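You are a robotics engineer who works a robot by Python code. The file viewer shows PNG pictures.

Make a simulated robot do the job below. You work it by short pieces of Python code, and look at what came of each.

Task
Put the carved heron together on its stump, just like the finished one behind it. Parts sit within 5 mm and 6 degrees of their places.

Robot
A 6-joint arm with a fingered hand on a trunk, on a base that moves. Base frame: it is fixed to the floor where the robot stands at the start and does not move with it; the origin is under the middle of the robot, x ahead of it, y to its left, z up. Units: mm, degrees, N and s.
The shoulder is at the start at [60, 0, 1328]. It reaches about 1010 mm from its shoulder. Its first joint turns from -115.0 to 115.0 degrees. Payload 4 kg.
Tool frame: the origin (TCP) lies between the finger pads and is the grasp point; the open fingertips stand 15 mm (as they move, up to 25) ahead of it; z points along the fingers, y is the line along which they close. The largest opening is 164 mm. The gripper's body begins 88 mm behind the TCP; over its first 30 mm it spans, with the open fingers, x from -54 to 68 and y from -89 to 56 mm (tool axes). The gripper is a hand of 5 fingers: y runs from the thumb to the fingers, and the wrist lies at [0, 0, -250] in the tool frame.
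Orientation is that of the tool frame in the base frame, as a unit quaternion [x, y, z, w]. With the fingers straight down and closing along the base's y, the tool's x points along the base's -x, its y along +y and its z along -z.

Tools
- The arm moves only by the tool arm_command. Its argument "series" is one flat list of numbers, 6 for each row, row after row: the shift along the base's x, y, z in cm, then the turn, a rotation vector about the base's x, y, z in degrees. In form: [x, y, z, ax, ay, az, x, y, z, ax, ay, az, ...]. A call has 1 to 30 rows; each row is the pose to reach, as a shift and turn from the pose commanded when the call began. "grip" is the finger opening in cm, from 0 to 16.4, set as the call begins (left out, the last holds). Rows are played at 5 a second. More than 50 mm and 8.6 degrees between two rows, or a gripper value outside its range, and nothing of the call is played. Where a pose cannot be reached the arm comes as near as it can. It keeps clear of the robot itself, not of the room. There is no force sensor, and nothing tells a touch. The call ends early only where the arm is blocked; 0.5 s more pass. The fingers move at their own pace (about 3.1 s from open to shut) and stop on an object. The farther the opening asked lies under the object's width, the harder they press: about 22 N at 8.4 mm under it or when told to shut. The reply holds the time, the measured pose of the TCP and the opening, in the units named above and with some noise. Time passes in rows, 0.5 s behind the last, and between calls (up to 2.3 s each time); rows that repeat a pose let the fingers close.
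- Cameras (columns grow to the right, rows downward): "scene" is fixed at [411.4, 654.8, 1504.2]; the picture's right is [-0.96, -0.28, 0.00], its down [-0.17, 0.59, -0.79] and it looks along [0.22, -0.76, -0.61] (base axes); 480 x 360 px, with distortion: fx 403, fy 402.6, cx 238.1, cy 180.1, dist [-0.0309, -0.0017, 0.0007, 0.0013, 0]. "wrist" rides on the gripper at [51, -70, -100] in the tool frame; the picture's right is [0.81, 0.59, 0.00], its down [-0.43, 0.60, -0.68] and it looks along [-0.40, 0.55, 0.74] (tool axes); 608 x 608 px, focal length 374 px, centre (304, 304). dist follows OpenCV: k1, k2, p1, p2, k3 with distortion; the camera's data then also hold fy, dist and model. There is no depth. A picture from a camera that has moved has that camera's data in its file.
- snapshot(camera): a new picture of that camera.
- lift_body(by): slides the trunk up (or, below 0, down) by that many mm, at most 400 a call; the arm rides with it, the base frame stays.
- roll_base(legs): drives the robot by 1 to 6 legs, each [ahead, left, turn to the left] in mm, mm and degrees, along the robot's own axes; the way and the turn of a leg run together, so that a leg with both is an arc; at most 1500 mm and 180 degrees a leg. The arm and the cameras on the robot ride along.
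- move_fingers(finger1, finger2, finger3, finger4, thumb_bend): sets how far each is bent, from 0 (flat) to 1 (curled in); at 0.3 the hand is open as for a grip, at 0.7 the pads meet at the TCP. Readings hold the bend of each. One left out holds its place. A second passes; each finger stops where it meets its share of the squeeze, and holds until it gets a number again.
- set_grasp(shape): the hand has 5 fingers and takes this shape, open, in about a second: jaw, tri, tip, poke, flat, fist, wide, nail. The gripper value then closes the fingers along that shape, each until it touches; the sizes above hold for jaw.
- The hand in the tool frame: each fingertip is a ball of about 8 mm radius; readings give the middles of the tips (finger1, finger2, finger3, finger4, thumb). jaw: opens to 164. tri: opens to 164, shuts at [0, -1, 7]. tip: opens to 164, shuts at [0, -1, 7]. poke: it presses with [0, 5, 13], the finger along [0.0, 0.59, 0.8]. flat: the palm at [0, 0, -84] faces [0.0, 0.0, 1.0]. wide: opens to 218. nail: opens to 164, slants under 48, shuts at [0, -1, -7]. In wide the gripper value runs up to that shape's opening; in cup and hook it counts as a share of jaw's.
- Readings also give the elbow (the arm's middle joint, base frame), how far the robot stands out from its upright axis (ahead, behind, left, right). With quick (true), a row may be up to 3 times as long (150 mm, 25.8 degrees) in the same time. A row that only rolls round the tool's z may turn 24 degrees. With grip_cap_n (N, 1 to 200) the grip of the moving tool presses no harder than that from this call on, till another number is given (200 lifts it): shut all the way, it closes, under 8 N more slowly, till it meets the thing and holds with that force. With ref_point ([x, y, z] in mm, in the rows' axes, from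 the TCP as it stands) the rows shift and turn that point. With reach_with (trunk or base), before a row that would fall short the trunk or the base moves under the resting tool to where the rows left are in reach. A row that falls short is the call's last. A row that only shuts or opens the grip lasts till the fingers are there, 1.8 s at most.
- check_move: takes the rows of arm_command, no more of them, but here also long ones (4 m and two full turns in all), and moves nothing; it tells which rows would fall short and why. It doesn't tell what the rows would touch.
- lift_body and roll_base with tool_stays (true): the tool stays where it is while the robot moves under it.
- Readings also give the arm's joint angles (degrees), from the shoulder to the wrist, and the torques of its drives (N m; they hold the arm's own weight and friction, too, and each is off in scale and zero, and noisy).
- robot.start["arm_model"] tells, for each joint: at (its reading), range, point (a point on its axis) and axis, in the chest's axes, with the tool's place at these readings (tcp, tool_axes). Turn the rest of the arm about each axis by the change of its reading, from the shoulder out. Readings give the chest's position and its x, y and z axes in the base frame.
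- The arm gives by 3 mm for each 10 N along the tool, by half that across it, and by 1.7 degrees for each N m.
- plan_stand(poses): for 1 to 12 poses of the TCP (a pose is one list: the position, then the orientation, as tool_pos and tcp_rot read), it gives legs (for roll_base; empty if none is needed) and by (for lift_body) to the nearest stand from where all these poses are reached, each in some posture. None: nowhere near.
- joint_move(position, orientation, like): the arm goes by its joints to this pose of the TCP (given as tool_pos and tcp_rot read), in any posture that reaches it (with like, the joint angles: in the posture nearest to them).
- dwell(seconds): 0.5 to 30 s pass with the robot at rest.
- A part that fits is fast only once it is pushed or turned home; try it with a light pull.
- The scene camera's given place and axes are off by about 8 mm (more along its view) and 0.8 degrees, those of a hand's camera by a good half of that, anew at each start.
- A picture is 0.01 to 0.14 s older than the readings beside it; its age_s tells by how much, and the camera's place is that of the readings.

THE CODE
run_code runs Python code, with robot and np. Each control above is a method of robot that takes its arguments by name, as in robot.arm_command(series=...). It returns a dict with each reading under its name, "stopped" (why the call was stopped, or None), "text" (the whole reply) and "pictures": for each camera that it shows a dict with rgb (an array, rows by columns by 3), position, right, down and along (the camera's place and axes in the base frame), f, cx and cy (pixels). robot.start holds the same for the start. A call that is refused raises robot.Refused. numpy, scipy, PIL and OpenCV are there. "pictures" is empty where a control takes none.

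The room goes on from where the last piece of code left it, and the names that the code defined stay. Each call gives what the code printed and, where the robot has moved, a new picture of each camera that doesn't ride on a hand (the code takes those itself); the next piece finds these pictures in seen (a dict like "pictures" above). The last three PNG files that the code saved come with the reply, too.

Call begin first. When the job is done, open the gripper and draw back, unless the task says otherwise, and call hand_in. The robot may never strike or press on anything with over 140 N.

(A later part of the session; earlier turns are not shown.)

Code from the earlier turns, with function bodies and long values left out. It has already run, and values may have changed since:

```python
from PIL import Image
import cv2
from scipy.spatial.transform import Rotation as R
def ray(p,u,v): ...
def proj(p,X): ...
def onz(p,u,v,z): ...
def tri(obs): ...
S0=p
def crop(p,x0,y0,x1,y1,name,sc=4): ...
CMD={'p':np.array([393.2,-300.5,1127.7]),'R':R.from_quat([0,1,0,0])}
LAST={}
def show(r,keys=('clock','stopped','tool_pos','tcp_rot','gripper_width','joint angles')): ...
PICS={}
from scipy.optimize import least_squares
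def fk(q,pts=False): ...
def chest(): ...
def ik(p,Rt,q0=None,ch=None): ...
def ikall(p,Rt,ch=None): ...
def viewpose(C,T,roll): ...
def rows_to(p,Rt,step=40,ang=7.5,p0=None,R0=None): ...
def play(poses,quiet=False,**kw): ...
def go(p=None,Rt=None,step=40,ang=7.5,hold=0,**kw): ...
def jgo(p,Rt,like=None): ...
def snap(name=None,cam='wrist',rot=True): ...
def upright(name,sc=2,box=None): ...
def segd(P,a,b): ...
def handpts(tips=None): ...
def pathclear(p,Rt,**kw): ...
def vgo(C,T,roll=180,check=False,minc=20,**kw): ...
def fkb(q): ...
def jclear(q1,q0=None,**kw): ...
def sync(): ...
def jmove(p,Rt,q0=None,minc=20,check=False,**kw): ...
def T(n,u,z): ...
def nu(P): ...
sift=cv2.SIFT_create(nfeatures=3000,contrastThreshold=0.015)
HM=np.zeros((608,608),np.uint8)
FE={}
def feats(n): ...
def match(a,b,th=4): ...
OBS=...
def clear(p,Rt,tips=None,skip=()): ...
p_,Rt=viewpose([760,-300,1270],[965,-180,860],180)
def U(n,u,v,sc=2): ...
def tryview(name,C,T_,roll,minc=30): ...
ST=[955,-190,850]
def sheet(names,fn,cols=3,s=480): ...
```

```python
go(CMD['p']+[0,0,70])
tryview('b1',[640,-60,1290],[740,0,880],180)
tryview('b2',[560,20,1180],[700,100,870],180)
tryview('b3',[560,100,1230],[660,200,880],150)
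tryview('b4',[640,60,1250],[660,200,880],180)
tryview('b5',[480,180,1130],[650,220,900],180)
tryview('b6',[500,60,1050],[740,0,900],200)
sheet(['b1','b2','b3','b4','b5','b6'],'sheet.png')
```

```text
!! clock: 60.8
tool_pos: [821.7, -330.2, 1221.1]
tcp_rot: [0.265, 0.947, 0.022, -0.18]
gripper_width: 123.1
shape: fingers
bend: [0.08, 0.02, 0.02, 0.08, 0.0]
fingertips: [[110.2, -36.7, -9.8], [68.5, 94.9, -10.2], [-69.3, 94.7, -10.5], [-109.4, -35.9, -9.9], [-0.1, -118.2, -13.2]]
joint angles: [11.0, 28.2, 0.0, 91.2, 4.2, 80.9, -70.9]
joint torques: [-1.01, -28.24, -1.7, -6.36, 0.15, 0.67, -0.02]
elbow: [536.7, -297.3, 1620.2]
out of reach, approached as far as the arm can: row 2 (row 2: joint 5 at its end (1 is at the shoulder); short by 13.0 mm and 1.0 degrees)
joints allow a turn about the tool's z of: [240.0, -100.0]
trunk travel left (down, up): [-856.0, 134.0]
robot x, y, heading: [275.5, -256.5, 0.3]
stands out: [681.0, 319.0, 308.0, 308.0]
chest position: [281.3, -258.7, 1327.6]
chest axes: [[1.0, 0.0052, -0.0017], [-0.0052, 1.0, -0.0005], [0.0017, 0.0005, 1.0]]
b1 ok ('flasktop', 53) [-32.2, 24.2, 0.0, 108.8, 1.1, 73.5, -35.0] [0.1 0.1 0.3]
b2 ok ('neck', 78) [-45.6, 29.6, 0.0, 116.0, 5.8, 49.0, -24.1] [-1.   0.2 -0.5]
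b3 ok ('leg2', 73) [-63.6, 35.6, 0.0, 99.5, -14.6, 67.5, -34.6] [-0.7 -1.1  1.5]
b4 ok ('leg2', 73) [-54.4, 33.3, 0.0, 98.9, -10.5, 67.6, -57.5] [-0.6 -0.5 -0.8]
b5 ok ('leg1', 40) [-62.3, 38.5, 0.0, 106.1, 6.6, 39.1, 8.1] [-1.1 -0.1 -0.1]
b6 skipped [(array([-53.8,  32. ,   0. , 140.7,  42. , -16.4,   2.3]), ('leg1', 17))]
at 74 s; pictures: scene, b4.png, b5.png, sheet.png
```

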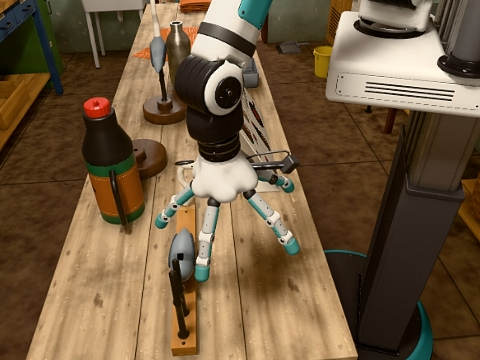

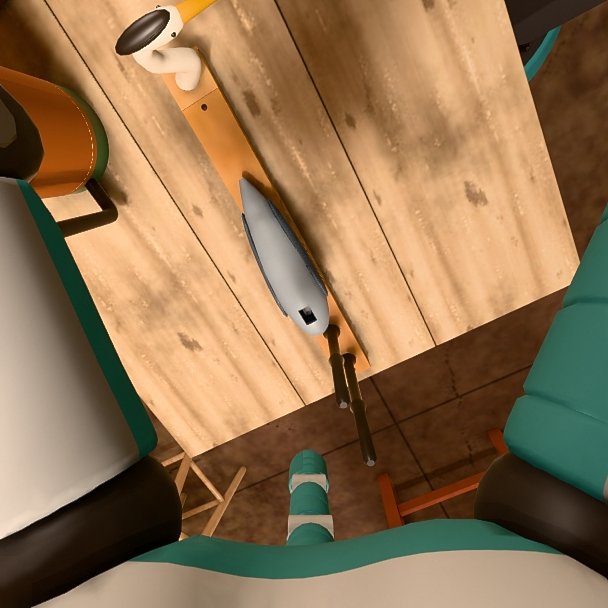

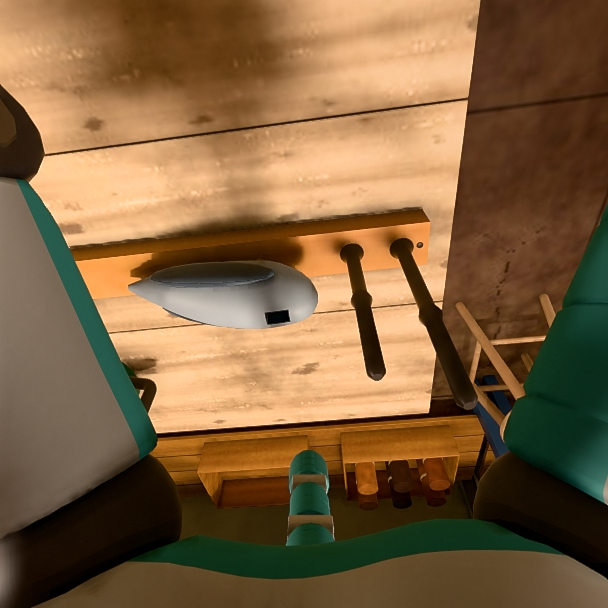

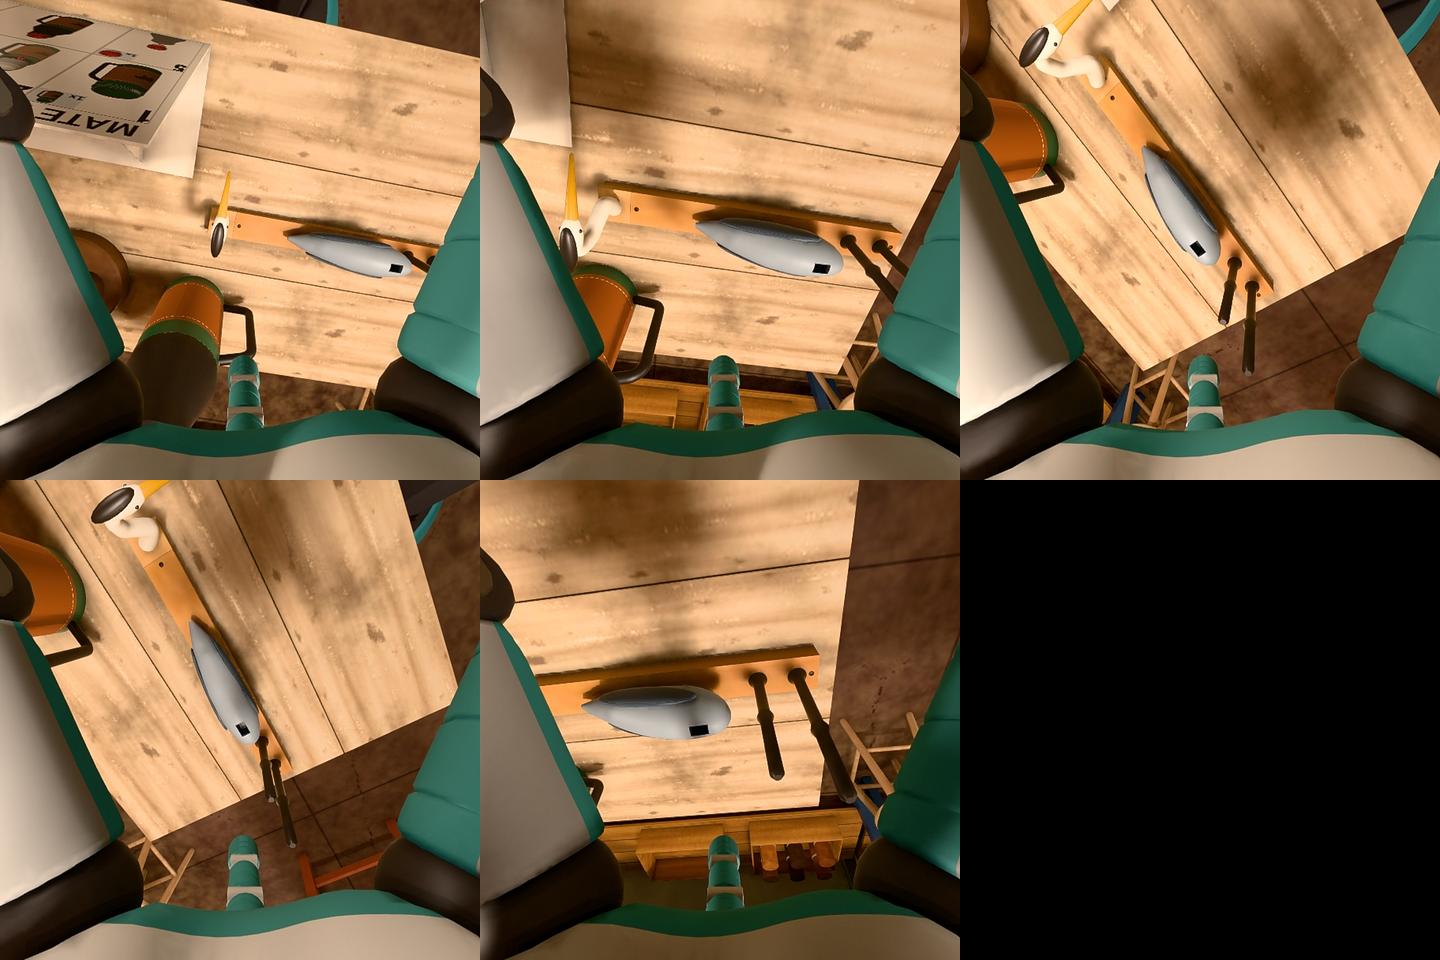

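```python
import itertools
from scipy.sparse import lil_matrix
OLD=['w1','w2','w3','w4','w5','w6','w7']
NEW=['w8','w9','a1','a2','a3','a4','a5','a6','b1','b2','b3','b4','b5']
names=OLD+NEW
par={}
def find(a):
    while par.setdefault(a,a)!=a: par[a]=par[par[a]];a=par[a]
    return a
for a,b in itertools.combinations(names,2):
    th=5 if (a in OLD)==(b in OLD) else 16
    m=match(a,b,th)
    if len(m)<8: continue
    for i,j,X,e in m: par[find((a,i))]=find((b,j))
tr={}
for k in list(par): tr.setdefault(find(k),[]).append(k)
tracks=[]
for t in tr.values():
    if len(set(n for n,_ in t))!=len(t) or len(t)<3: continue
    obs=[(n,*FE[n][0][i]) for n,i in t]
    X,e=tri([(PICS[n],u,v) for n,u,v in obs])
    if max(e)<25 and np.linalg.norm(X-[800,0,800])<2500: tracks.append((X,obs))
print(len(tracks),sum(len(t[1]) for t in tracks))
def camR(p):
    M=np.c_[p['right'],p['down'],p['along']];u,_,v=np.linalg.svd(M);return u@v
def runBA(tracks,names,x0=None,usef=True):
    ni={n:i for i,n in enumerate(names)};N=len(names);M=len(tracks)
    ci=np.array([ni[o[0]] for t in tracks for o in t[1]]);pi=np.array([k for k,t in enumerate(tracks) for o in t[1]]);uv=np.array([o[1:] for t in tracks for o in t[1]])
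    C0=np.array([PICS[n]['position'] for n in names]);R0=np.array([camR(PICS[n]) for n in names]);old=np.array([n in OLD for n in names])
    def cams(x):
        g=x[:12];pp=x[12:12+6*N].reshape(N,6)
        C=C0+R0@g[:3]+pp[:,:3];Rr=R.from_rotvec(pp[:,3:],degrees=True).as_matrix()@R0@R.from_rotvec(g[3:6],degrees=True).as_matrix()
        Rz=R.from_euler('z',g[8],degrees=True).as_matrix()
        C[old]=C[old]@Rz.T+[g[6],g[7],0];Rr[old]=Rz@Rr[old]
        return C,Rr
    def f(x):
        C,Rr=cams(x);X=x[12+6*N:].reshape(M,3)
        Y=np.einsum('nji,nj->ni',Rr[ci],X[pi]-C[ci]);r=(304+x[10:12]+(374.5+x[9])*Y[:,:2]/Y[:,2:])-uv
        r=r/0.4; nr=np.linalg.norm(r,axis=1,keepdims=True); r=r*np.sqrt(np.log1p(nr**2/2)*2)/(nr+1e-9)
        pp=x[12:12+6*N].reshape(N,6)
        return np.r_[r.ravel(),(pp/[.5,.5,.5,.1,.1,.1]).ravel(),x[:12]/[4,4,4,.6,.6,.6,30,30,2,1 if usef else .01,.5,.5]]
    n=len(ci);A=lil_matrix((2*n+6*N+12,12+6*N+3*M),dtype=int)
    for k in range(2):
        rr=2*np.arange(n)+k
        for j in range(12): A[rr,j]=1
        for j in range(6): A[rr,12+6*ci+j]=1
        for j in range(3): A[rr,12+6*N+3*pi+j]=1
    for j in range(6*N): A[2*n+j,12+j]=1
    for j in range(12): A[2*n+6*N+j,j]=1
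    x=np.r_[np.zeros(12+6*N),np.array([t[0] for t in tracks]).ravel()]
    if x0 is not None: x[:12]=x0
    from scipy.optimize._numdiff import approx_derivative,group_columns
    from scipy.sparse.linalg import spsolve
    from scipy.sparse import diags
    A=A.tocsr();grp=group_columns(A);lam=1e-4;c=(f(x)**2).sum()
    for it in range(60):
        J=approx_derivative(f,x,sparsity=(A,grp),method='2-point',abs_step=1e-5).tocsc();r=f(x);H=(J.T@J).tocsc();g=J.T@r
        while True:
            dx=-spsolve(H+lam*diags(H.diagonal()+1e-9).tocsc(),g);c2=(f(x+dx)**2).sum()
            if c2<c or lam>1e3: break
            lam*=8
        x=x+dx;d=c-c2;c=c2;lam=max(lam/5,1e-10)
        if d<1e-2 and it>10: break
    C,Rr=cams(x);X=x[12+6*N:].reshape(M,3)
    Y=np.einsum('nji,nj->ni',Rr[ci],X[pi]-C[ci]);e=np.linalg.norm((304+x[10:12]+(374.5+x[9])*Y[:,:2]/Y[:,2:])-uv,axis=1)
    E=np.zeros((len(x),12));E[:12]=np.eye(12);cov=spsolve(H+1e-9*diags(np.ones(len(x))).tocsc(),E)[:12]
    print('it',it,'cost',c,'med err',np.median(e));print('g',np.round(x[:12],2).tolist());print('sd',np.round(np.sqrt(np.diag(cov)),2).tolist())
    pp=x[12:12+6*N].reshape(N,6);print('pose resid rms',np.round(pp.std(0),2).tolist())
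    return x,C,Rr,X,e,pi
x,C,Rr,X,e,pi=runBA(tracks,names)
s=(abs(X[:,2]-800)<8);A_=np.c_[X[s,0]-800,X[s,1],np.ones(s.sum())];print(s.sum(),np.round(np.linalg.lstsq(A_,X[s,2],rcond=None)[0],4).tolist(),np.median(X[s,2]))
```

```text
1539 6630
it 47 cost 3401.9950942271266 med err 0.13383617030720124
g [-3.09, 2.17, 0.1, 0.29, 0.15, -0.11, -0.38, -0.01, -0.04, 0.01, -0.28, -0.23]
sd [0.2, 0.24, 0.47, 0.03, 0.03, 0.03, 0.35, 0.49, 0.04, 0.23, 0.09, 0.11]
pose resid rms [0.46, 0.45, 0.49, 0.05, 0.06, 0.04]
985 [-0.0002, 0.0004, 799.4998] 799.4200796222995
at 74 s; pictures: none, as the robot has not moved
```

```python
G=x[:12].copy(); MAPX=X.copy()
def setcam(p,Cc,Rc):
    p['position']=np.array(Cc);p['right'],p['down'],p['along']=Rc[:,0].copy(),Rc[:,1].copy(),Rc[:,2].copy();p['cx']=p['cy']=303.5
for i,n in enumerate(names):
    PICS[n]['raw']=(np.array(PICS[n]['position']),camR(PICS[n]));setcam(PICS[n],C[i],Rr[i])
def cor(p):
    C0,R0_=np.array(p['position']),camR(p);p['raw']=(C0,R0_)
    setcam(p,C0+R0_@G[:3],R0_@R.from_rotvec(G[3:6],degrees=True).as_matrix());return p
def snap(name=None,cam='wrist'):
    r=robot.snapshot(camera=cam); p=r['pictures'][cam]; p['cmd']=(CMD['p'].copy(),CMD['R']); p['tool']=(np.array(LAST['tool_pos']),R.from_quat(LAST['tcp_rot']))
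    if cam=='wrist': cor(p)
    if name: Image.fromarray(p['rgb']).save(name+'.png'); PICS[name]=p; FE.pop(name,None)
    return p
def darkc(n,X0,rad=7):
    p=PICS[n];u,v=proj(p,X0)[0];g=p['rgb'].astype(float).mean(2)
    for it in range(3):
        yy,xx=np.mgrid[0:608,0:608];rr=np.hypot(xx-u,yy-v);m=rr<rad
        bg=np.median(g[(rr>rad-1.5)&(rr<rad+.5)]);lo=np.percentile(g[m],5)
        w=np.clip((bg*0.8-g)/(bg*0.8-lo),0,1)*m;u,v=(w*xx).sum()/w.sum(),(w*yy).sum()/w.sum()
    return u,v,w.sum()
Hb,_=tri([U('w6',346,757),U('w8',138,816),U('w9',581,618)]);Hl,_2=tri([U('w6',409,758),U('w8',204,838),U('w9',640,646)]);print(Hb,_,Hl,_2)
vs=['w6','w8','w9','a1','a2','a3','a4','a5','a6']
for H in (Hb,Hl):
    o=[(n,*darkc(n,H)) for n in vs]
    Xh,e=tri([(PICS[n],u,v) for n,u,v,a in o]);H[:]=Xh
    print(np.round(Xh,2).tolist(),e,[round(2*np.sqrt(a/np.pi/abs(ray(PICS[n],u,v)[1][2]))*np.linalg.norm(Xh-PICS[n]['position'])/374.5,1) for n,u,v,a in o])
print(Hl-Hb,np.linalg.norm((Hl-Hb)[:2]),np.degrees(np.arctan2(*(Hl-Hb)[1::-1])))
def zoom(n,X,half=30,sc=8,marks=()):
    p=PICS[n] if isinstance(n,str) else n;u,v=proj(p,X)[0] if len(X)==3 else X;u0,v0=int(round(u))-half,int(round(v))-half
    im=Image.fromarray(p['rgb']).crop((u0,v0,u0+2*half,v0+2*half)).resize((2*half*sc,2*half*sc),Image.BICUBIC);a=np.array(im)
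    for m in marks:
        for uu,vv in proj(p,m):
            cv2.circle(a,(int(round((uu-u0+.5)*sc-.5)),int(round((vv-v0+.5)*sc-.5))),2,(0,255,0),-1)
    if isinstance(n,str): cv2.putText(a,f'{n} {u0},{v0} x{sc}',(3,14),0,0.5,(0,255,255),1)
    return a
def tile(ims,fn,cols=3):
    h=max(i.shape[0] for i in ims);w=max(i.shape[1] for i in ims);rows=(len(ims)+cols-1)//cols;A=np.zeros((rows*h,cols*w,3),np.uint8)
    for k,i in enumerate(ims): A[(k//cols)*h:(k//cols)*h+i.shape[0],(k%cols)*w:(k%cols)*w+i.shape[1]]=i
    Image.fromarray(A).save(fn)
tile([zoom(n,(Hb+Hl)/2,30,7,[Hb,Hl]) for n in vs],'t.png')
```

```text
[ 948.  -170.7  864.3] [0.3, 0.4, 0.6] [ 961.7 -206.4  838.2] [0.2, 0.2, 0.2]
[948.35, -170.9, 864.13] [0.2, 0.1, 0.1, 0.1, 0.2, 0.1, 0.1, 0.1, 0.2] [np.float64(12.0), np.float64(14.3), np.float64(11.0), np.float64(10.9), np.float64(11.1), np.float64(10.7), np.float64(10.6), np.float64(11.1), np.float64(11.1)]
[960.04, -204.96, 840.63] [0.4, 1.1, 0.7, 0.2, 0.4, 0.7, 0.5, 0.3, 0.3] [np.float64(13.1), np.float64(17.3), np.float64(12.1), np.float64(12.2), np.float64(11.9), np.float64(11.9), np.float64(12.1), np.float64(12.4), np.float64(12.6)]
[ 11.7 -34.1 -23.5] 36.01536044673876 -71.06142123807966
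at 74 s; pictures: t.png
```

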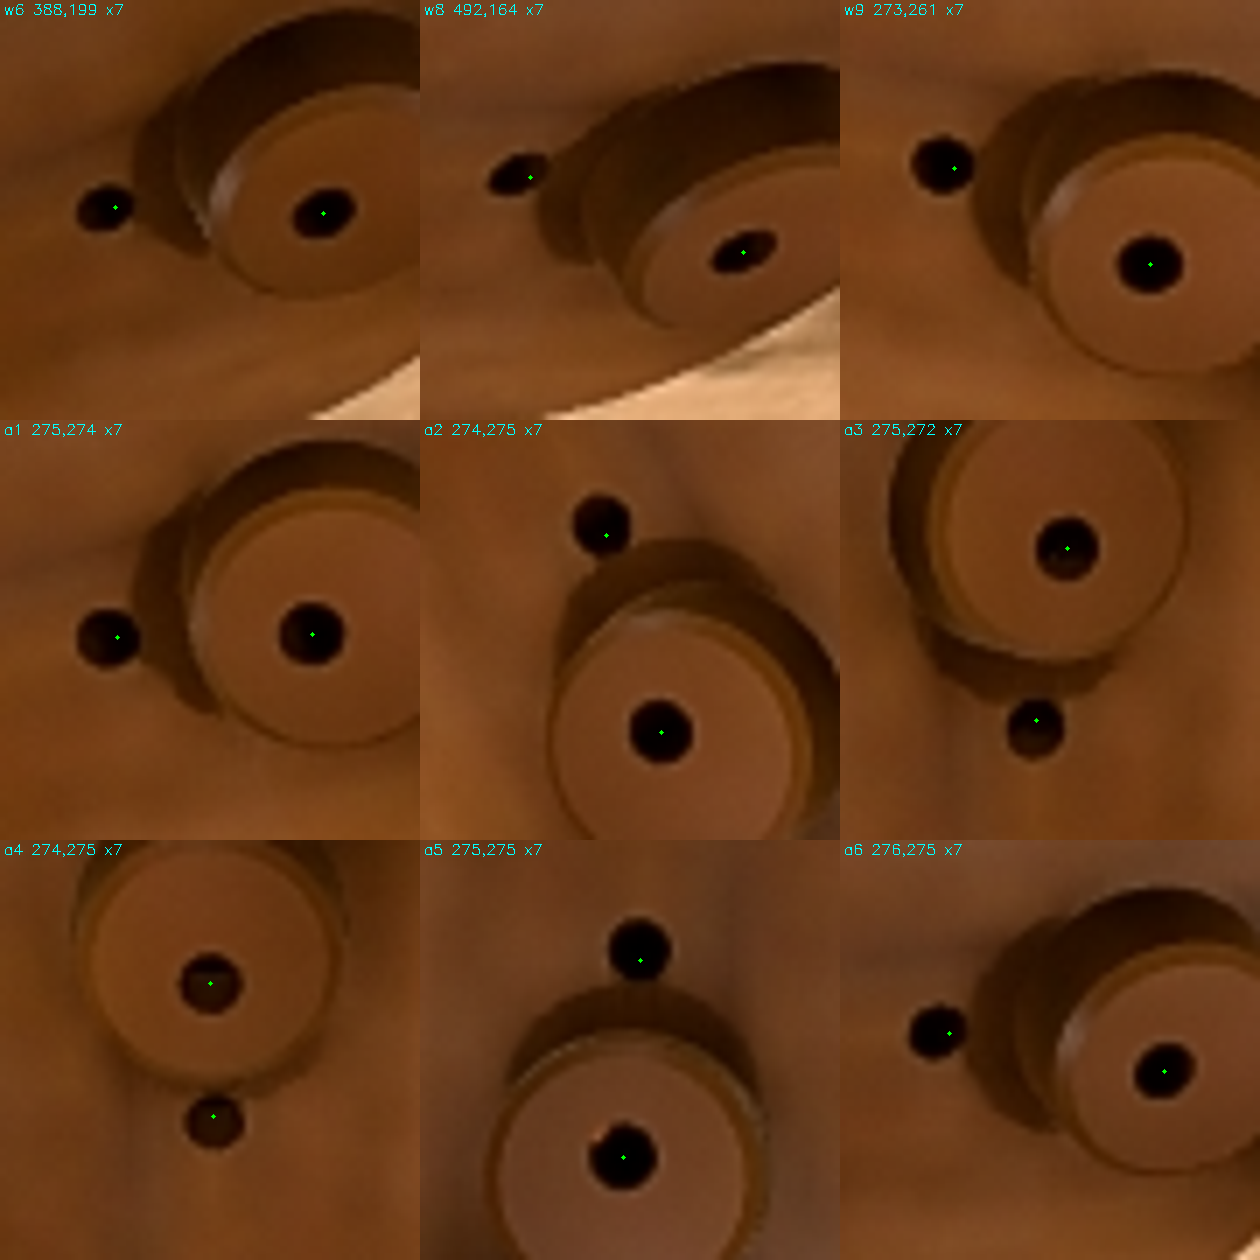

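```python
def darkc(n,X0,rad=6,k=0.55):
    p=PICS[n];u,v=proj(p,X0)[0];g=p['rgb'][:,:,0].astype(float)
    yy,xx=np.mgrid[0:608,0:608]
    for it in range(3):
        rr=np.hypot(xx-u,yy-v);m=rr<rad
        bg=np.median(g[(rr>rad)&(rr<rad+2)])
        w=np.clip((bg*k-g)/(bg*0.15),0,1)*m;u,v=(w*xx).sum()/w.sum(),(w*yy).sum()/w.sum()
    return u,v,w.sum()
Hl[:]=[961.7,-206.4,838.2]
for H in (Hb,Hl):
    o=[(n,*darkc(n,H)) for n in vs]
    Xh,e=tri([(PICS[n],u,v) for n,u,v,a in o]);H[:]=Xh
    print(np.round(Xh,2).tolist(),e)
print(Hl-Hb,np.linalg.norm((Hl-Hb)[:2]),np.degrees(np.arctan2(*(Hl-Hb)[1::-1])))
pts=dict(leg1top=[('w2',496,409),('w3',486,406),('w4',446,429)],leg2top=[('w2',432,380),('w3',418,372),('w4',376,391)],
   leg1foot=[('w2',443,259),('w3',443,223),('w4',430,185)],leg2foot=[('w2',401,258),('w3',396,222),('w4',369,185)],tail=[('w2',208,266),('w3',176,235),('w4',93,209)],sock=[('w2',348,317),('w3',331,297),('w5',346,325)])
PT={}
for nm,obs in pts.items():
    PT[nm],e=tri([(PICS[n],u,v) for n,u,v in obs]);print(nm,PT[nm],e)
vv=['w3','w4','b3','b4','b5']
tile([zoom(n,PT[k],20,7,[PT[k]]) for k in('leg1top','leg2top','leg1foot','leg2foot') for n in vv],'t.png',5)
```

```text
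[948.29, -170.95, 864.31] [0.2, 0.1, 0.1, 0.0, 0.2, 0.1, 0.1, 0.2, 0.2]
[960.98, -206.45, 839.13] [0.3, 0.0, 0.2, 0.1, 0.1, 0.1, 0.2, 0.3, 0.2]
[ 12.7 -35.5 -25.2] 37.69216777676209 -70.33627286080088
leg1top [ 620.9  302.3 1003.3] [0.4, 0.3, 0.2]
leg2top [635.3 259.1 979.1] [0.4, 0.3, 0.5]
leg1foot [622.  304.2 828.5] [0.3, 0.1, 0.2]
leg2foot [637.1 261.  828.8] [0.3, 0.5, 0.3]
tail [706.   68.1 849.2] [0.0, 0.1, 0.1]
sock [658.3 200.1 913.4] [0.5, 0.2, 0.3]
at 74 s; pictures: t.png
```

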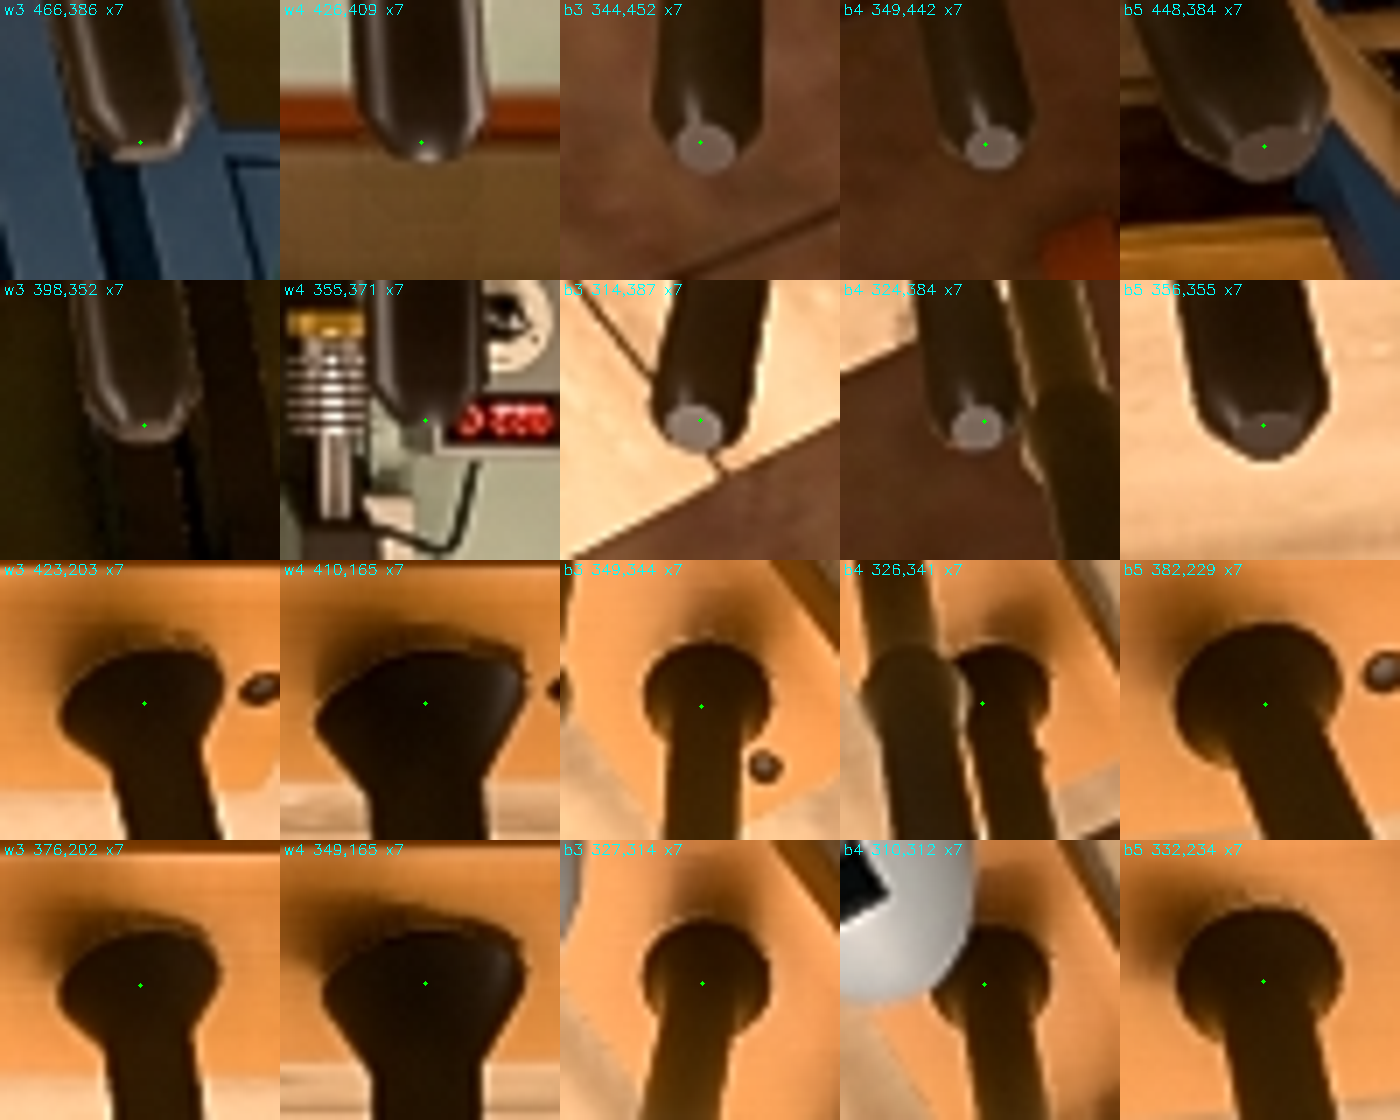

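```python
def Z(n,u0,v0,sc,x,y): return (PICS[n],u0+(x+.5)/sc-.5,v0+(y+.5)/sc-.5)
L1t,e=tri([Z('b3',344,452,7,705-560,148),Z('b4',349,442,7,992-840,147),Z('b5',448,384,7,1268-1120,153),Z('w3',466,386,7,146,157)]);print(L1t,e)
L2t,e=tri([Z('b3',314,387,7,694-560,428-280),Z('b4',324,384,7,976-840,428-280),Z('b5',356,355,7,1265-1120,436-280),Z('w3',398,352,7,146,436-280)]);print(L2t,e)
L1f,e=tri([Z('b3',349,344,7,708-560,695-560),Z('b5',382,229,7,1259-1120,695-560),Z('w3',423,203,7,141,700-560),Z('w4',410,165,7,421-280,695-560)]);print(L1f,e)
L2f,e=tri([Z('b3',327,314,7,707-560,976-840),Z('b5',332,234,7,1260-1120,974-840),Z('w3',376,202,7,138,981-840),Z('w4',349,165,7,423-280,975-840)]);print(L2f,e)
def depth(n,X): return (X-PICS[n]['position'])@PICS[n]['along']
print('rod d',112/7*depth('b3',L1t)/374.5, 140/7*depth('b5',L2t)/374.5,'shank',76/7*depth('b3',L1f+[0,0,20])/374.5,'foot',127/7*depth('b3',L2f)/374.5)
# knee heights
def onvert(o,X):
    c,d=ray(*o);t=(X[:2]-c[:2])@d[:2]/(d[:2]@d[:2]);return c+t*d
print('knees',onvert(U('w4',338,582),L1t),onvert(U('w4',471,655),L2t))
print('pins',onvert(U('w4',703,850),np.array([668,172,0])),onvert(U('w4',803,850),np.array([680,136,0])))
print([onz(*U('w4',u,v),825) for u,v in((703,852),(803,852))],[onz(*U('w3',u,v),825) for u,v in((601,778),(682,779))])
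print(tri([U('w4',267,884),U('w3',261,808),(PICS['b5'],429,222)]))
tile([zoom(n,[680,135,870],110,3) for n in ('w3','w4','b2','b3','b4','b5')],'t.png',2)
```

```text
[ 620.2  301.7 1004.9] [0.1, 0.2, 0.2, 0.3]
[636.1 259.6 979.7] [0.1, 0.2, 0.2, 0.3]
[620.5 302.5 829.1] [0.4, 0.3, 0.5, 0.4]
[636.2 260.2 828.8] [0.2, 0.2, 0.3, 0.2]
rod d 11.856199162515079 11.917000907541025 shank 12.252548661771586 foot 21.055402692501072
knees [620.1 301.8 928.8] [636.  259.7 902.8]
pins [666.2 180.8 826.8] [679.4 145.4 826.6]
[array([667.8, 181.1, 825. ]), array([680.9, 145.4, 825. ])] [array([666.5, 181.6, 825. ]), array([679.9, 145.2, 825. ])]
(array([592.2, 317.6, 826.3]), [0.3, 0.6, 0.3])
at 74 s; pictures: t.png
```

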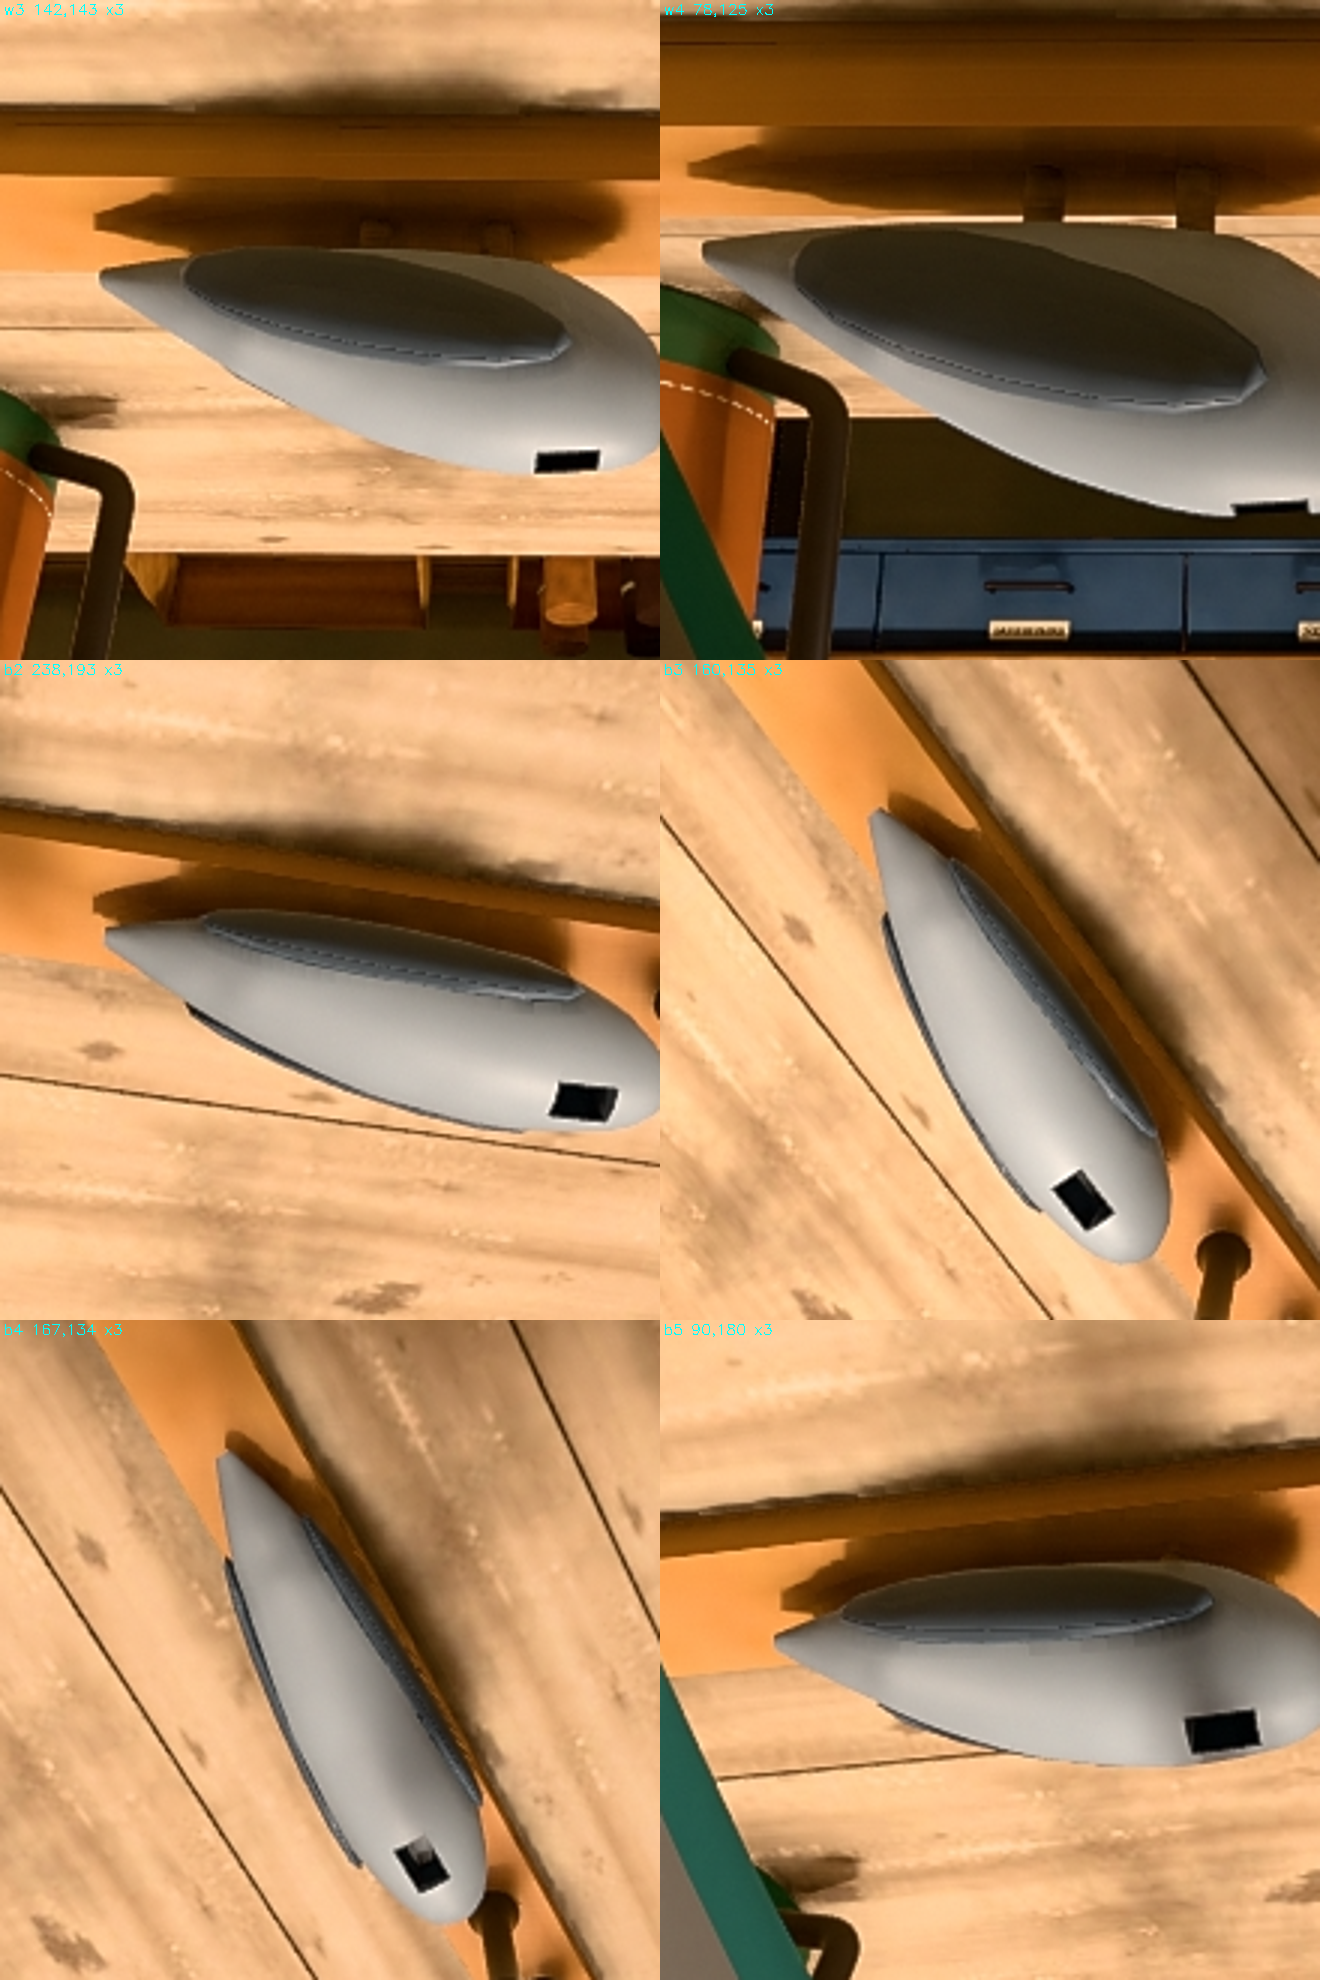

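```python
print('flask cap',tri([(PICS['a4'],(262)*608/480,(583-480)*608/480),(PICS['a3'],(1307-960)*608/480,40*608/480)]))
def down(psi): return R.from_euler('z',psi,degrees=True)*R.from_quat([0,1,0,0])
OBS['leg1']=([620.3,302,826],[620.3,302,1005],7);OBS['leg2']=([636,260,826],[636,260,980],7)
go(CMD['p']+[0,0,80])
r=robot.set_grasp(shape='jaw');LAST.update(r)
PSI=-16.3
r=go([620.2,301.7,1090],down(PSI),grip=4.0,hold=10); print(r['fingertips'],r['bend'])
snap('c1')
```

```text
flask cap (array([ 908.7,    2. , 1091.9]), [1.0, 1.0])
t 74.9 pos [554.0, 199.1, 1103.1] err [-0.8  1.5  0.8] [-0.1 -0.1  0.2] w 123.1 q [-62.5, 29.4, 0.0, 106.3, 5.5, 47.9, 9.6]
t 78.8 pos [620.5, 300.3, 1089.0] err [ 0.3 -1.4 -1. ] [-0.2 -0.1 -0.3] w 39.9 q [-63.0, 44.6, 0.0, 81.9, 0.1, 53.4, -10.3]
[[22.5, -7.4, 5.2], [14.0, 20.4, 5.3], [-14.2, 20.0, 5.3], [-22.1, -8.1, 5.7], [0.1, -26.7, 6.0]] [0.63, 0.63, 0.62, 0.63, 0.6]
at 79 s; pictures: scene, c1.png
```

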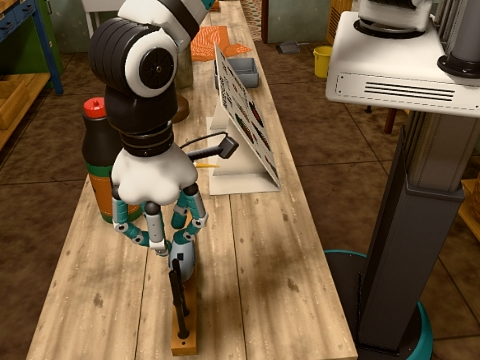

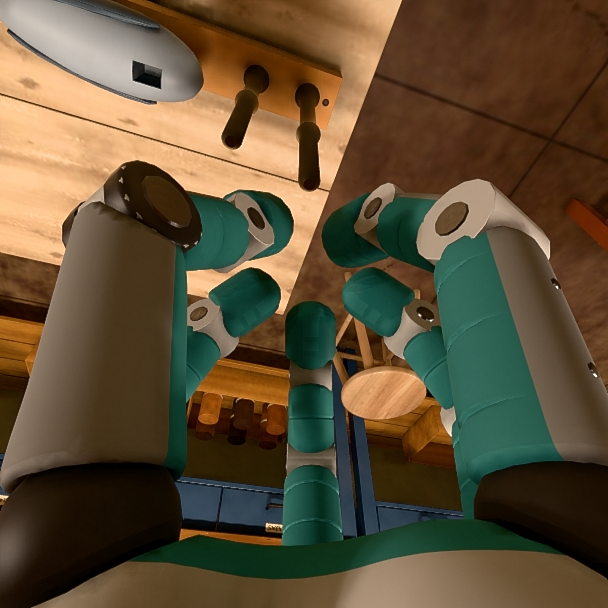

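```python
A=[];B=[]
for i in range(8):
    r=robot.dwell(seconds=0.5);LAST.update(r);A.append(np.r_[np.array(r['tool_pos'])-CMD['p'],(R.from_quat(r['tcp_rot'])*CMD['R'].inv()).as_rotvec(degrees=True)])
print(np.round(A,2).tolist());print(np.round(np.mean(A,0),2).tolist(),np.round(np.std(A,0),2).tolist())
for i in range(5):
    r=robot.snapshot(camera='wrist');print(r['pictures']['wrist']['position'],[k for k in r],r.get('clock'))
```

```text
[[0.3, -1.5, -1.0, -0.24, -0.08, -0.25], [0.3, -1.5, -1.0, -0.24, -0.08, -0.25], [0.3, -1.5, -1.0, -0.24, -0.08, -0.25], [0.4, -1.4, -1.0, -0.24, -0.08, -0.25], [0.4, -1.4, -1.0, -0.24, -0.08, -0.25], [0.4, -1.4, -1.0, -0.24, -0.08, -0.25], [0.3, -1.4, -1.0, -0.24, -0.08, -0.25], [0.3, -1.4, -1.0, -0.24, -0.08, -0.25]]
[0.34, -1.44, -1.0, -0.24, -0.08, -0.25] [0.05, 0.05, 0.0, 0.0, 0.0, 0.0]
[ 552.7  250.6 1191.1] ['stopped', 'text', 'taken', 'pictures'] None
[ 552.7  250.6 1191.1] ['stopped', 'text', 'taken', 'pictures'] None
[ 552.7  250.6 1191.1] ['stopped', 'text', 'taken', 'pictures'] None
[ 552.7  250.6 1191.1] ['stopped', 'text', 'taken', 'pictures'] None
[ 552.7  250.6 1191.1] ['stopped', 'text', 'taken', 'pictures'] None
at 83 s; pictures: scene
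```

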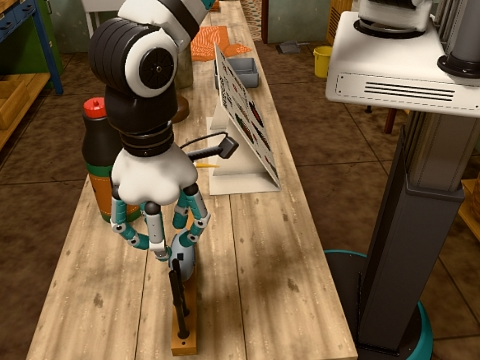

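```python
A=[];Q=[]
for n in NEW+['c1']:
    p=PICS[n];tp,tR=p['tool'];A.append(tR.inv().apply(p['raw'][0]-tp));Q.append((tR.inv()*R.from_matrix(p['raw'][1])).as_quat())
print(np.round(np.mean(A,0),2).tolist(),np.round(np.std(A,0),2).tolist());RM0=R.from_quat(Q).mean();print(np.round((R.from_quat(Q)*RM0.inv()).as_rotvec(degrees=True).std(0),3).tolist(),np.round(RM0.as_matrix().T,4).tolist())
MP=np.mean(A,0)+RM0.apply(G[:3]);MR=RM0*R.from_rotvec(G[3:6],degrees=True);print(MP)
# map with descriptors
kidx={n:{tuple(k):i for i,k in enumerate(FE[n][0])} for n in names}
MD=[];MI=[]
for k,(X_,obs) in enumerate(tracks):
    ee=e_all=None
    errs=[np.linalg.norm(proj(PICS[n],MAPX[k])[0]+.25-[u,v]) for n,u,v in obs]
    Xk=MAPX[k]
    if max(errs)>0.8 or Xk[2]>812 and Xk[0]<1100 and not(Xk[1]<-120 and Xk[0]<850): continue
    for n,u,v in obs: MD.append(FE[n][1][kidx[n][(u,v)]]);MI.append(k)
MD=np.array(MD);MI=np.array(MI);print(len(set(MI)))
def localize(p,verbose=True):
    g=cv2.cvtColor(p['rgb'],cv2.COLOR_RGB2GRAY);k,d=sift.detectAndCompute(g,HM);kp=np.array([x.pt for x in k])-.25
    C0,R0_=p['raw'];C0=C0+R0_@G[:3];R0_=R0_@R.from_rotvec(G[3:6],degrees=True).as_matrix();setcam(p,C0,R0_)
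    uv=proj(p,MAPX[MI]);ok=((MAPX[MI]-C0)@R0_[:,2]>50)&(uv>0).all(1)&(uv<608).all(1)
    best={}
    for j in np.where(ok)[0]:
        near=np.where(np.abs(kp-uv[j]).max(1)<4)[0]
        for i in near:
            dd=np.linalg.norm(d[i]-MD[j])
            if dd<260 and dd<best.get(MI[j],(1e9,))[0]: best[MI[j]]=(dd,i)
    XX=np.array([MAPX[m] for m in best]).reshape(-1,3);uu=np.array([kp[i] for _,i in best.values()]).reshape(-1,2)
    def f(x):
        Y=(XX-C0-x[:3])@(R.from_rotvec(x[3:],degrees=True).as_matrix()@R0_)
        r=(303.5+374.5*Y[:,:2]/Y[:,2:]-uu)/0.4;nr=np.linalg.norm(r,axis=1,keepdims=True); r=r*np.sqrt(np.log1p(nr**2/2)*2)/(nr+1e-9)
        return np.r_[r.ravel(),x/[.5,.5,.5,.08,.08,.08]]
    s=least_squares(f,np.zeros(6));x=s.x
    Cc=C0+x[:3];Rc=R.from_rotvec(x[3:],degrees=True).as_matrix()@R0_;setcam(p,Cc,Rc)
    tR=R.from_matrix(Rc)*MR.inv();tp=Cc-tR.apply(MP);p['true']=(tp,tR)
    er=np.linalg.norm(proj(p,XX)-uu,axis=1) if len(XX) else np.array([9])
    if verbose: print('loc n',len(XX),'med',round(np.median(er),2),'shift',np.round(x,2).tolist(),'tool',np.round(tp,1).tolist(),'vs cmd',np.round(tp-p['cmd'][0],2).tolist(),np.round((tR*p['cmd'][1].inv()).as_rotvec(degrees=True),2).tolist())
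    return tp,tR
localize(PICS['c1']);
p=PICS['c1'];tp,tR=p['true']
tile([zoom('c1',[304,200],150,4,[tR.apply(LAST['fingertips'])+tp,L1t,L2t,L1f,L2f])],'t.png',1)
```

```text
[51.07, -69.43, -100.18] [0.67, 1.07, 0.91]
[0.101, 0.129, 0.085] [[0.8088, 0.5881, -0.0004], [-0.4328, 0.5949, -0.6774], [-0.3981, 0.548, 0.7357]]
[  47.6  -69.9 -101.6]
1310
loc n 35 med 0.4 shift [-1.01, -1.19, -0.31, -0.01, 0.01, 0.0] tool [620.2, 301.2, 1090.3] vs cmd [-0.0, -0.48, 0.35] [-0.12, 0.13, -0.24]
at 83 s; pictures: t.png
```

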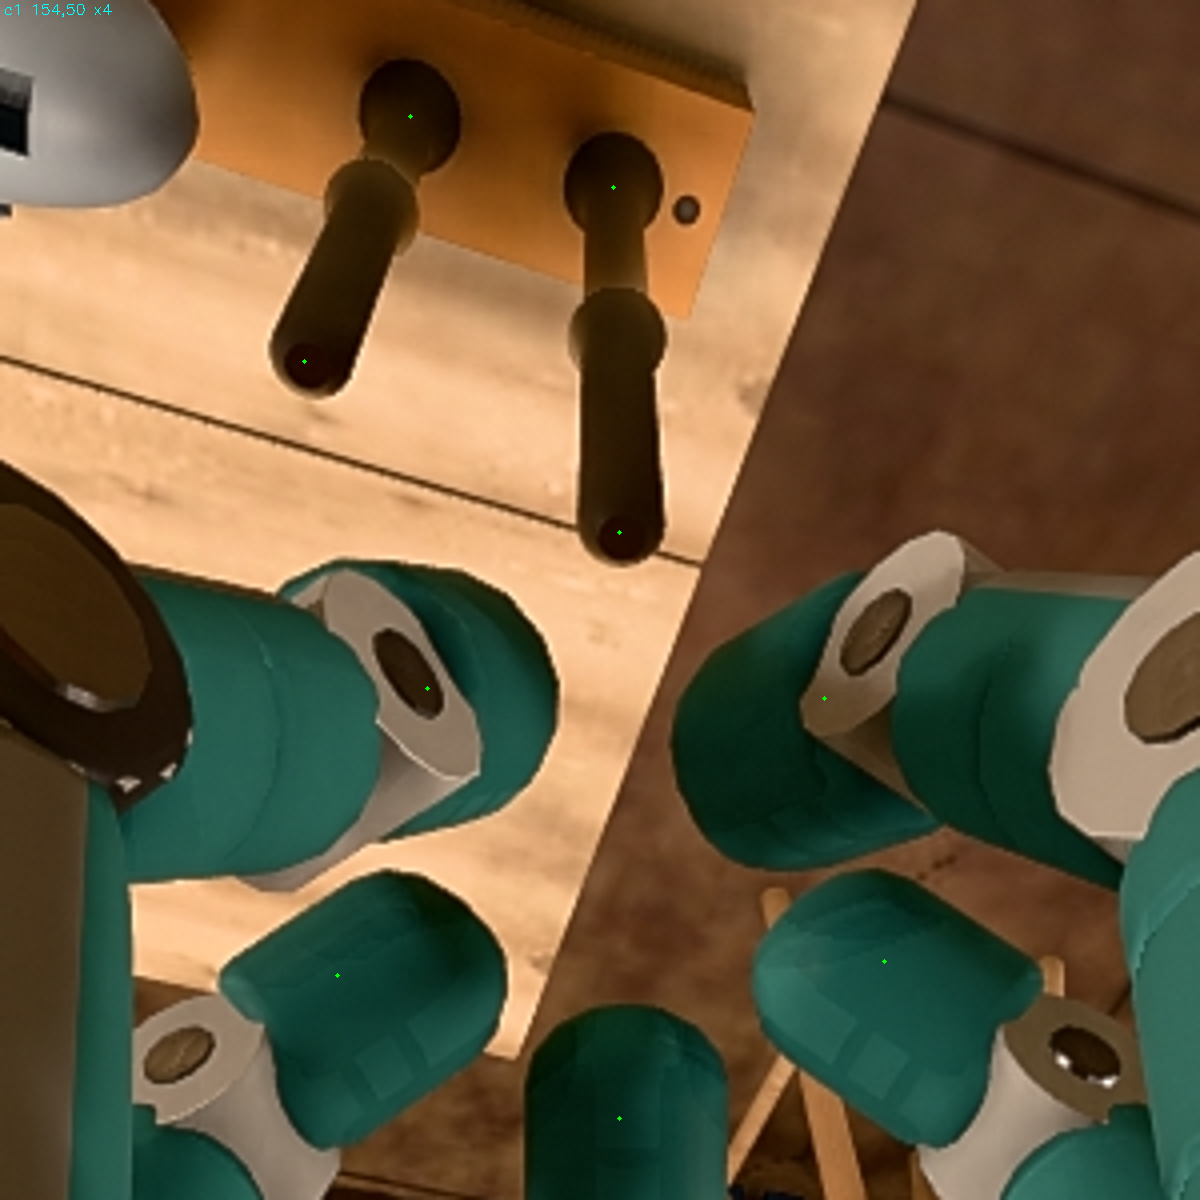

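```python
MP=np.array([50.9,-70.06,-100])+RM0.apply(G[:3])
go([620.3,302.0,1020]); r=go([620.3,302.0,982],step=15,hold=1)
localize(snap('c2'))
r=go(grip=0.0,hold=8); print(r['fingertips'],r['bend'])
localize(snap('c3'))
```

```text
t 83.7 pos [620.1, 301.6, 1020.1] err [-0.2 -0.4  0.1] [-0.1  0.  -0.3] w 40.4 q [-62.9, 51.5, 0.0, 81.2, 0.1, 47.4, -10.4]
t 84.7 pos [620.4, 301.7, 981.6] err [ 0.1 -0.3 -0.4] [-0.1  0.  -0.3] w 40.4 q [-63.0, 55.6, 0.0, 79.9, 0.1, 44.5, -10.3]
loc n 25 med 0.27 shift [-0.39, -0.48, 0.09, -0.09, -0.05, -0.05] tool [620.3, 302.3, 981.6] vs cmd [0.05, 0.27, -0.37] [-0.15, 0.09, -0.2]
t 87.7 pos [620.4, 301.7, 981.8] err [ 0.1 -0.3 -0.2] [-0.1  0.  -0.3] w 4.0 q [-62.9, 55.5, 0.0, 80.0, 0.2, 44.5, -10.4]
[[10.6, -3.2, 7.4], [5.8, 8.2, 7.1], [-6.7, 9.4, 7.1], [-11.5, -4.4, 5.4], [-0.3, -11.1, 7.2]] [0.69, 0.69, 0.68, 0.69, 0.69]
loc n 40 med 0.39 shift [-0.36, -0.81, 0.2, -0.08, -0.06, -0.06] tool [620.3, 302.1, 982.0] vs cmd [0.03, 0.06, -0.02] [-0.08, 0.12, -0.21]
at 88 s; pictures: scene, c2.png, c3.png
```

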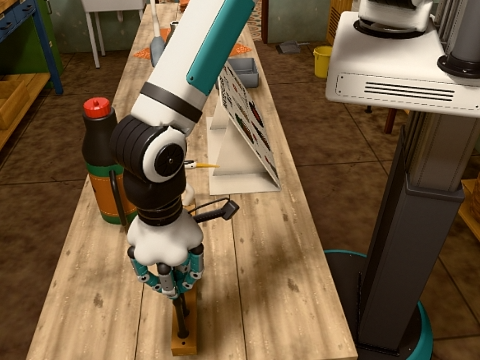

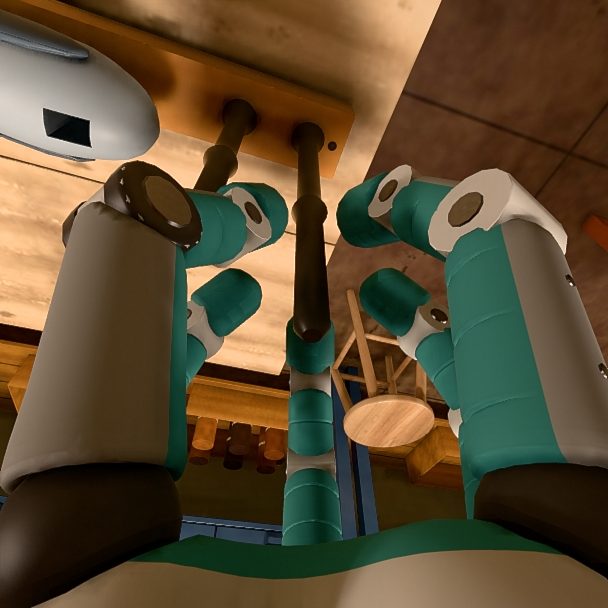

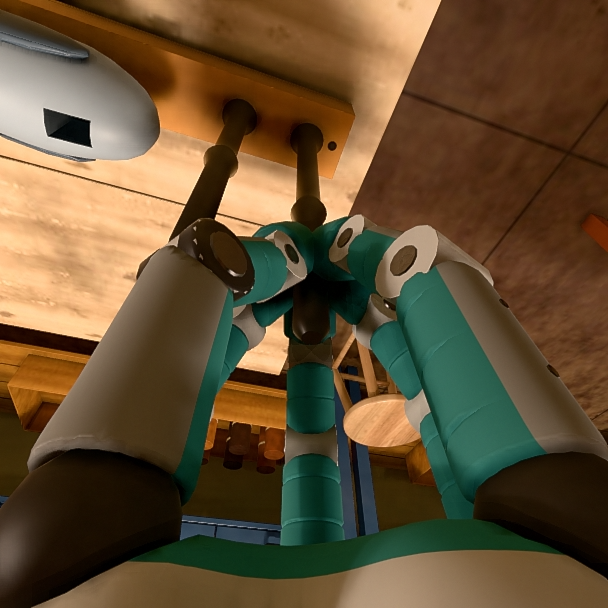

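```python
r=go(CMD['p']+[0,0,12],step=4,hold=1); print(r['joint torques']); localize(snap('c4'))
r=go(CMD['p']+[0,0,28],step=6,hold=1); print(r['joint torques']); localize(snap('c5'))
s=snap('s1','scene')
tile([zoom(n,[305,140],50,6) for n in('c3','c4','c5')]+[zoom('s1',[183,320],30,10)],'t.png',2)
```

```text
t 88.7 pos [619.5, 303.1, 993.9] err [-0.8  1.1 -0.1] [-0.1  0.  -0.3] w 4.0 q [-63.0, 54.2, 0.0, 80.5, 0.1, 45.3, -10.3]
[-1.21, -34.42, -1.71, -5.74, 0.04, 0.27, -0.01]
loc n 40 med 0.34 shift [-0.76, -0.32, 0.08, 0.09, 0.09, -0.08] tool [619.6, 302.1, 993.1] vs cmd [-0.74, 0.05, -0.92] [-0.1, 0.09, -0.17]
t 90.1 pos [619.6, 302.0, 1021.1] err [-0.7  0.  -0.9] [-0.2 -0.1 -0.3] w 4.0 q [-63.0, 51.2, 0.0, 81.3, 0.1, 47.5, -10.2]
[-0.18, -34.91, -1.72, -5.85, 0.03, 0.23, -0.09]
loc n 50 med 0.26 shift [-0.06, 0.01, 0.39, -0.03, -0.02, -0.0] tool [619.6, 302.0, 1021.5] vs cmd [-0.7, 0.02, -0.52] [-0.13, 0.07, -0.19]
at 90 s; pictures: scene, c5.png, s1.png, t.png
```

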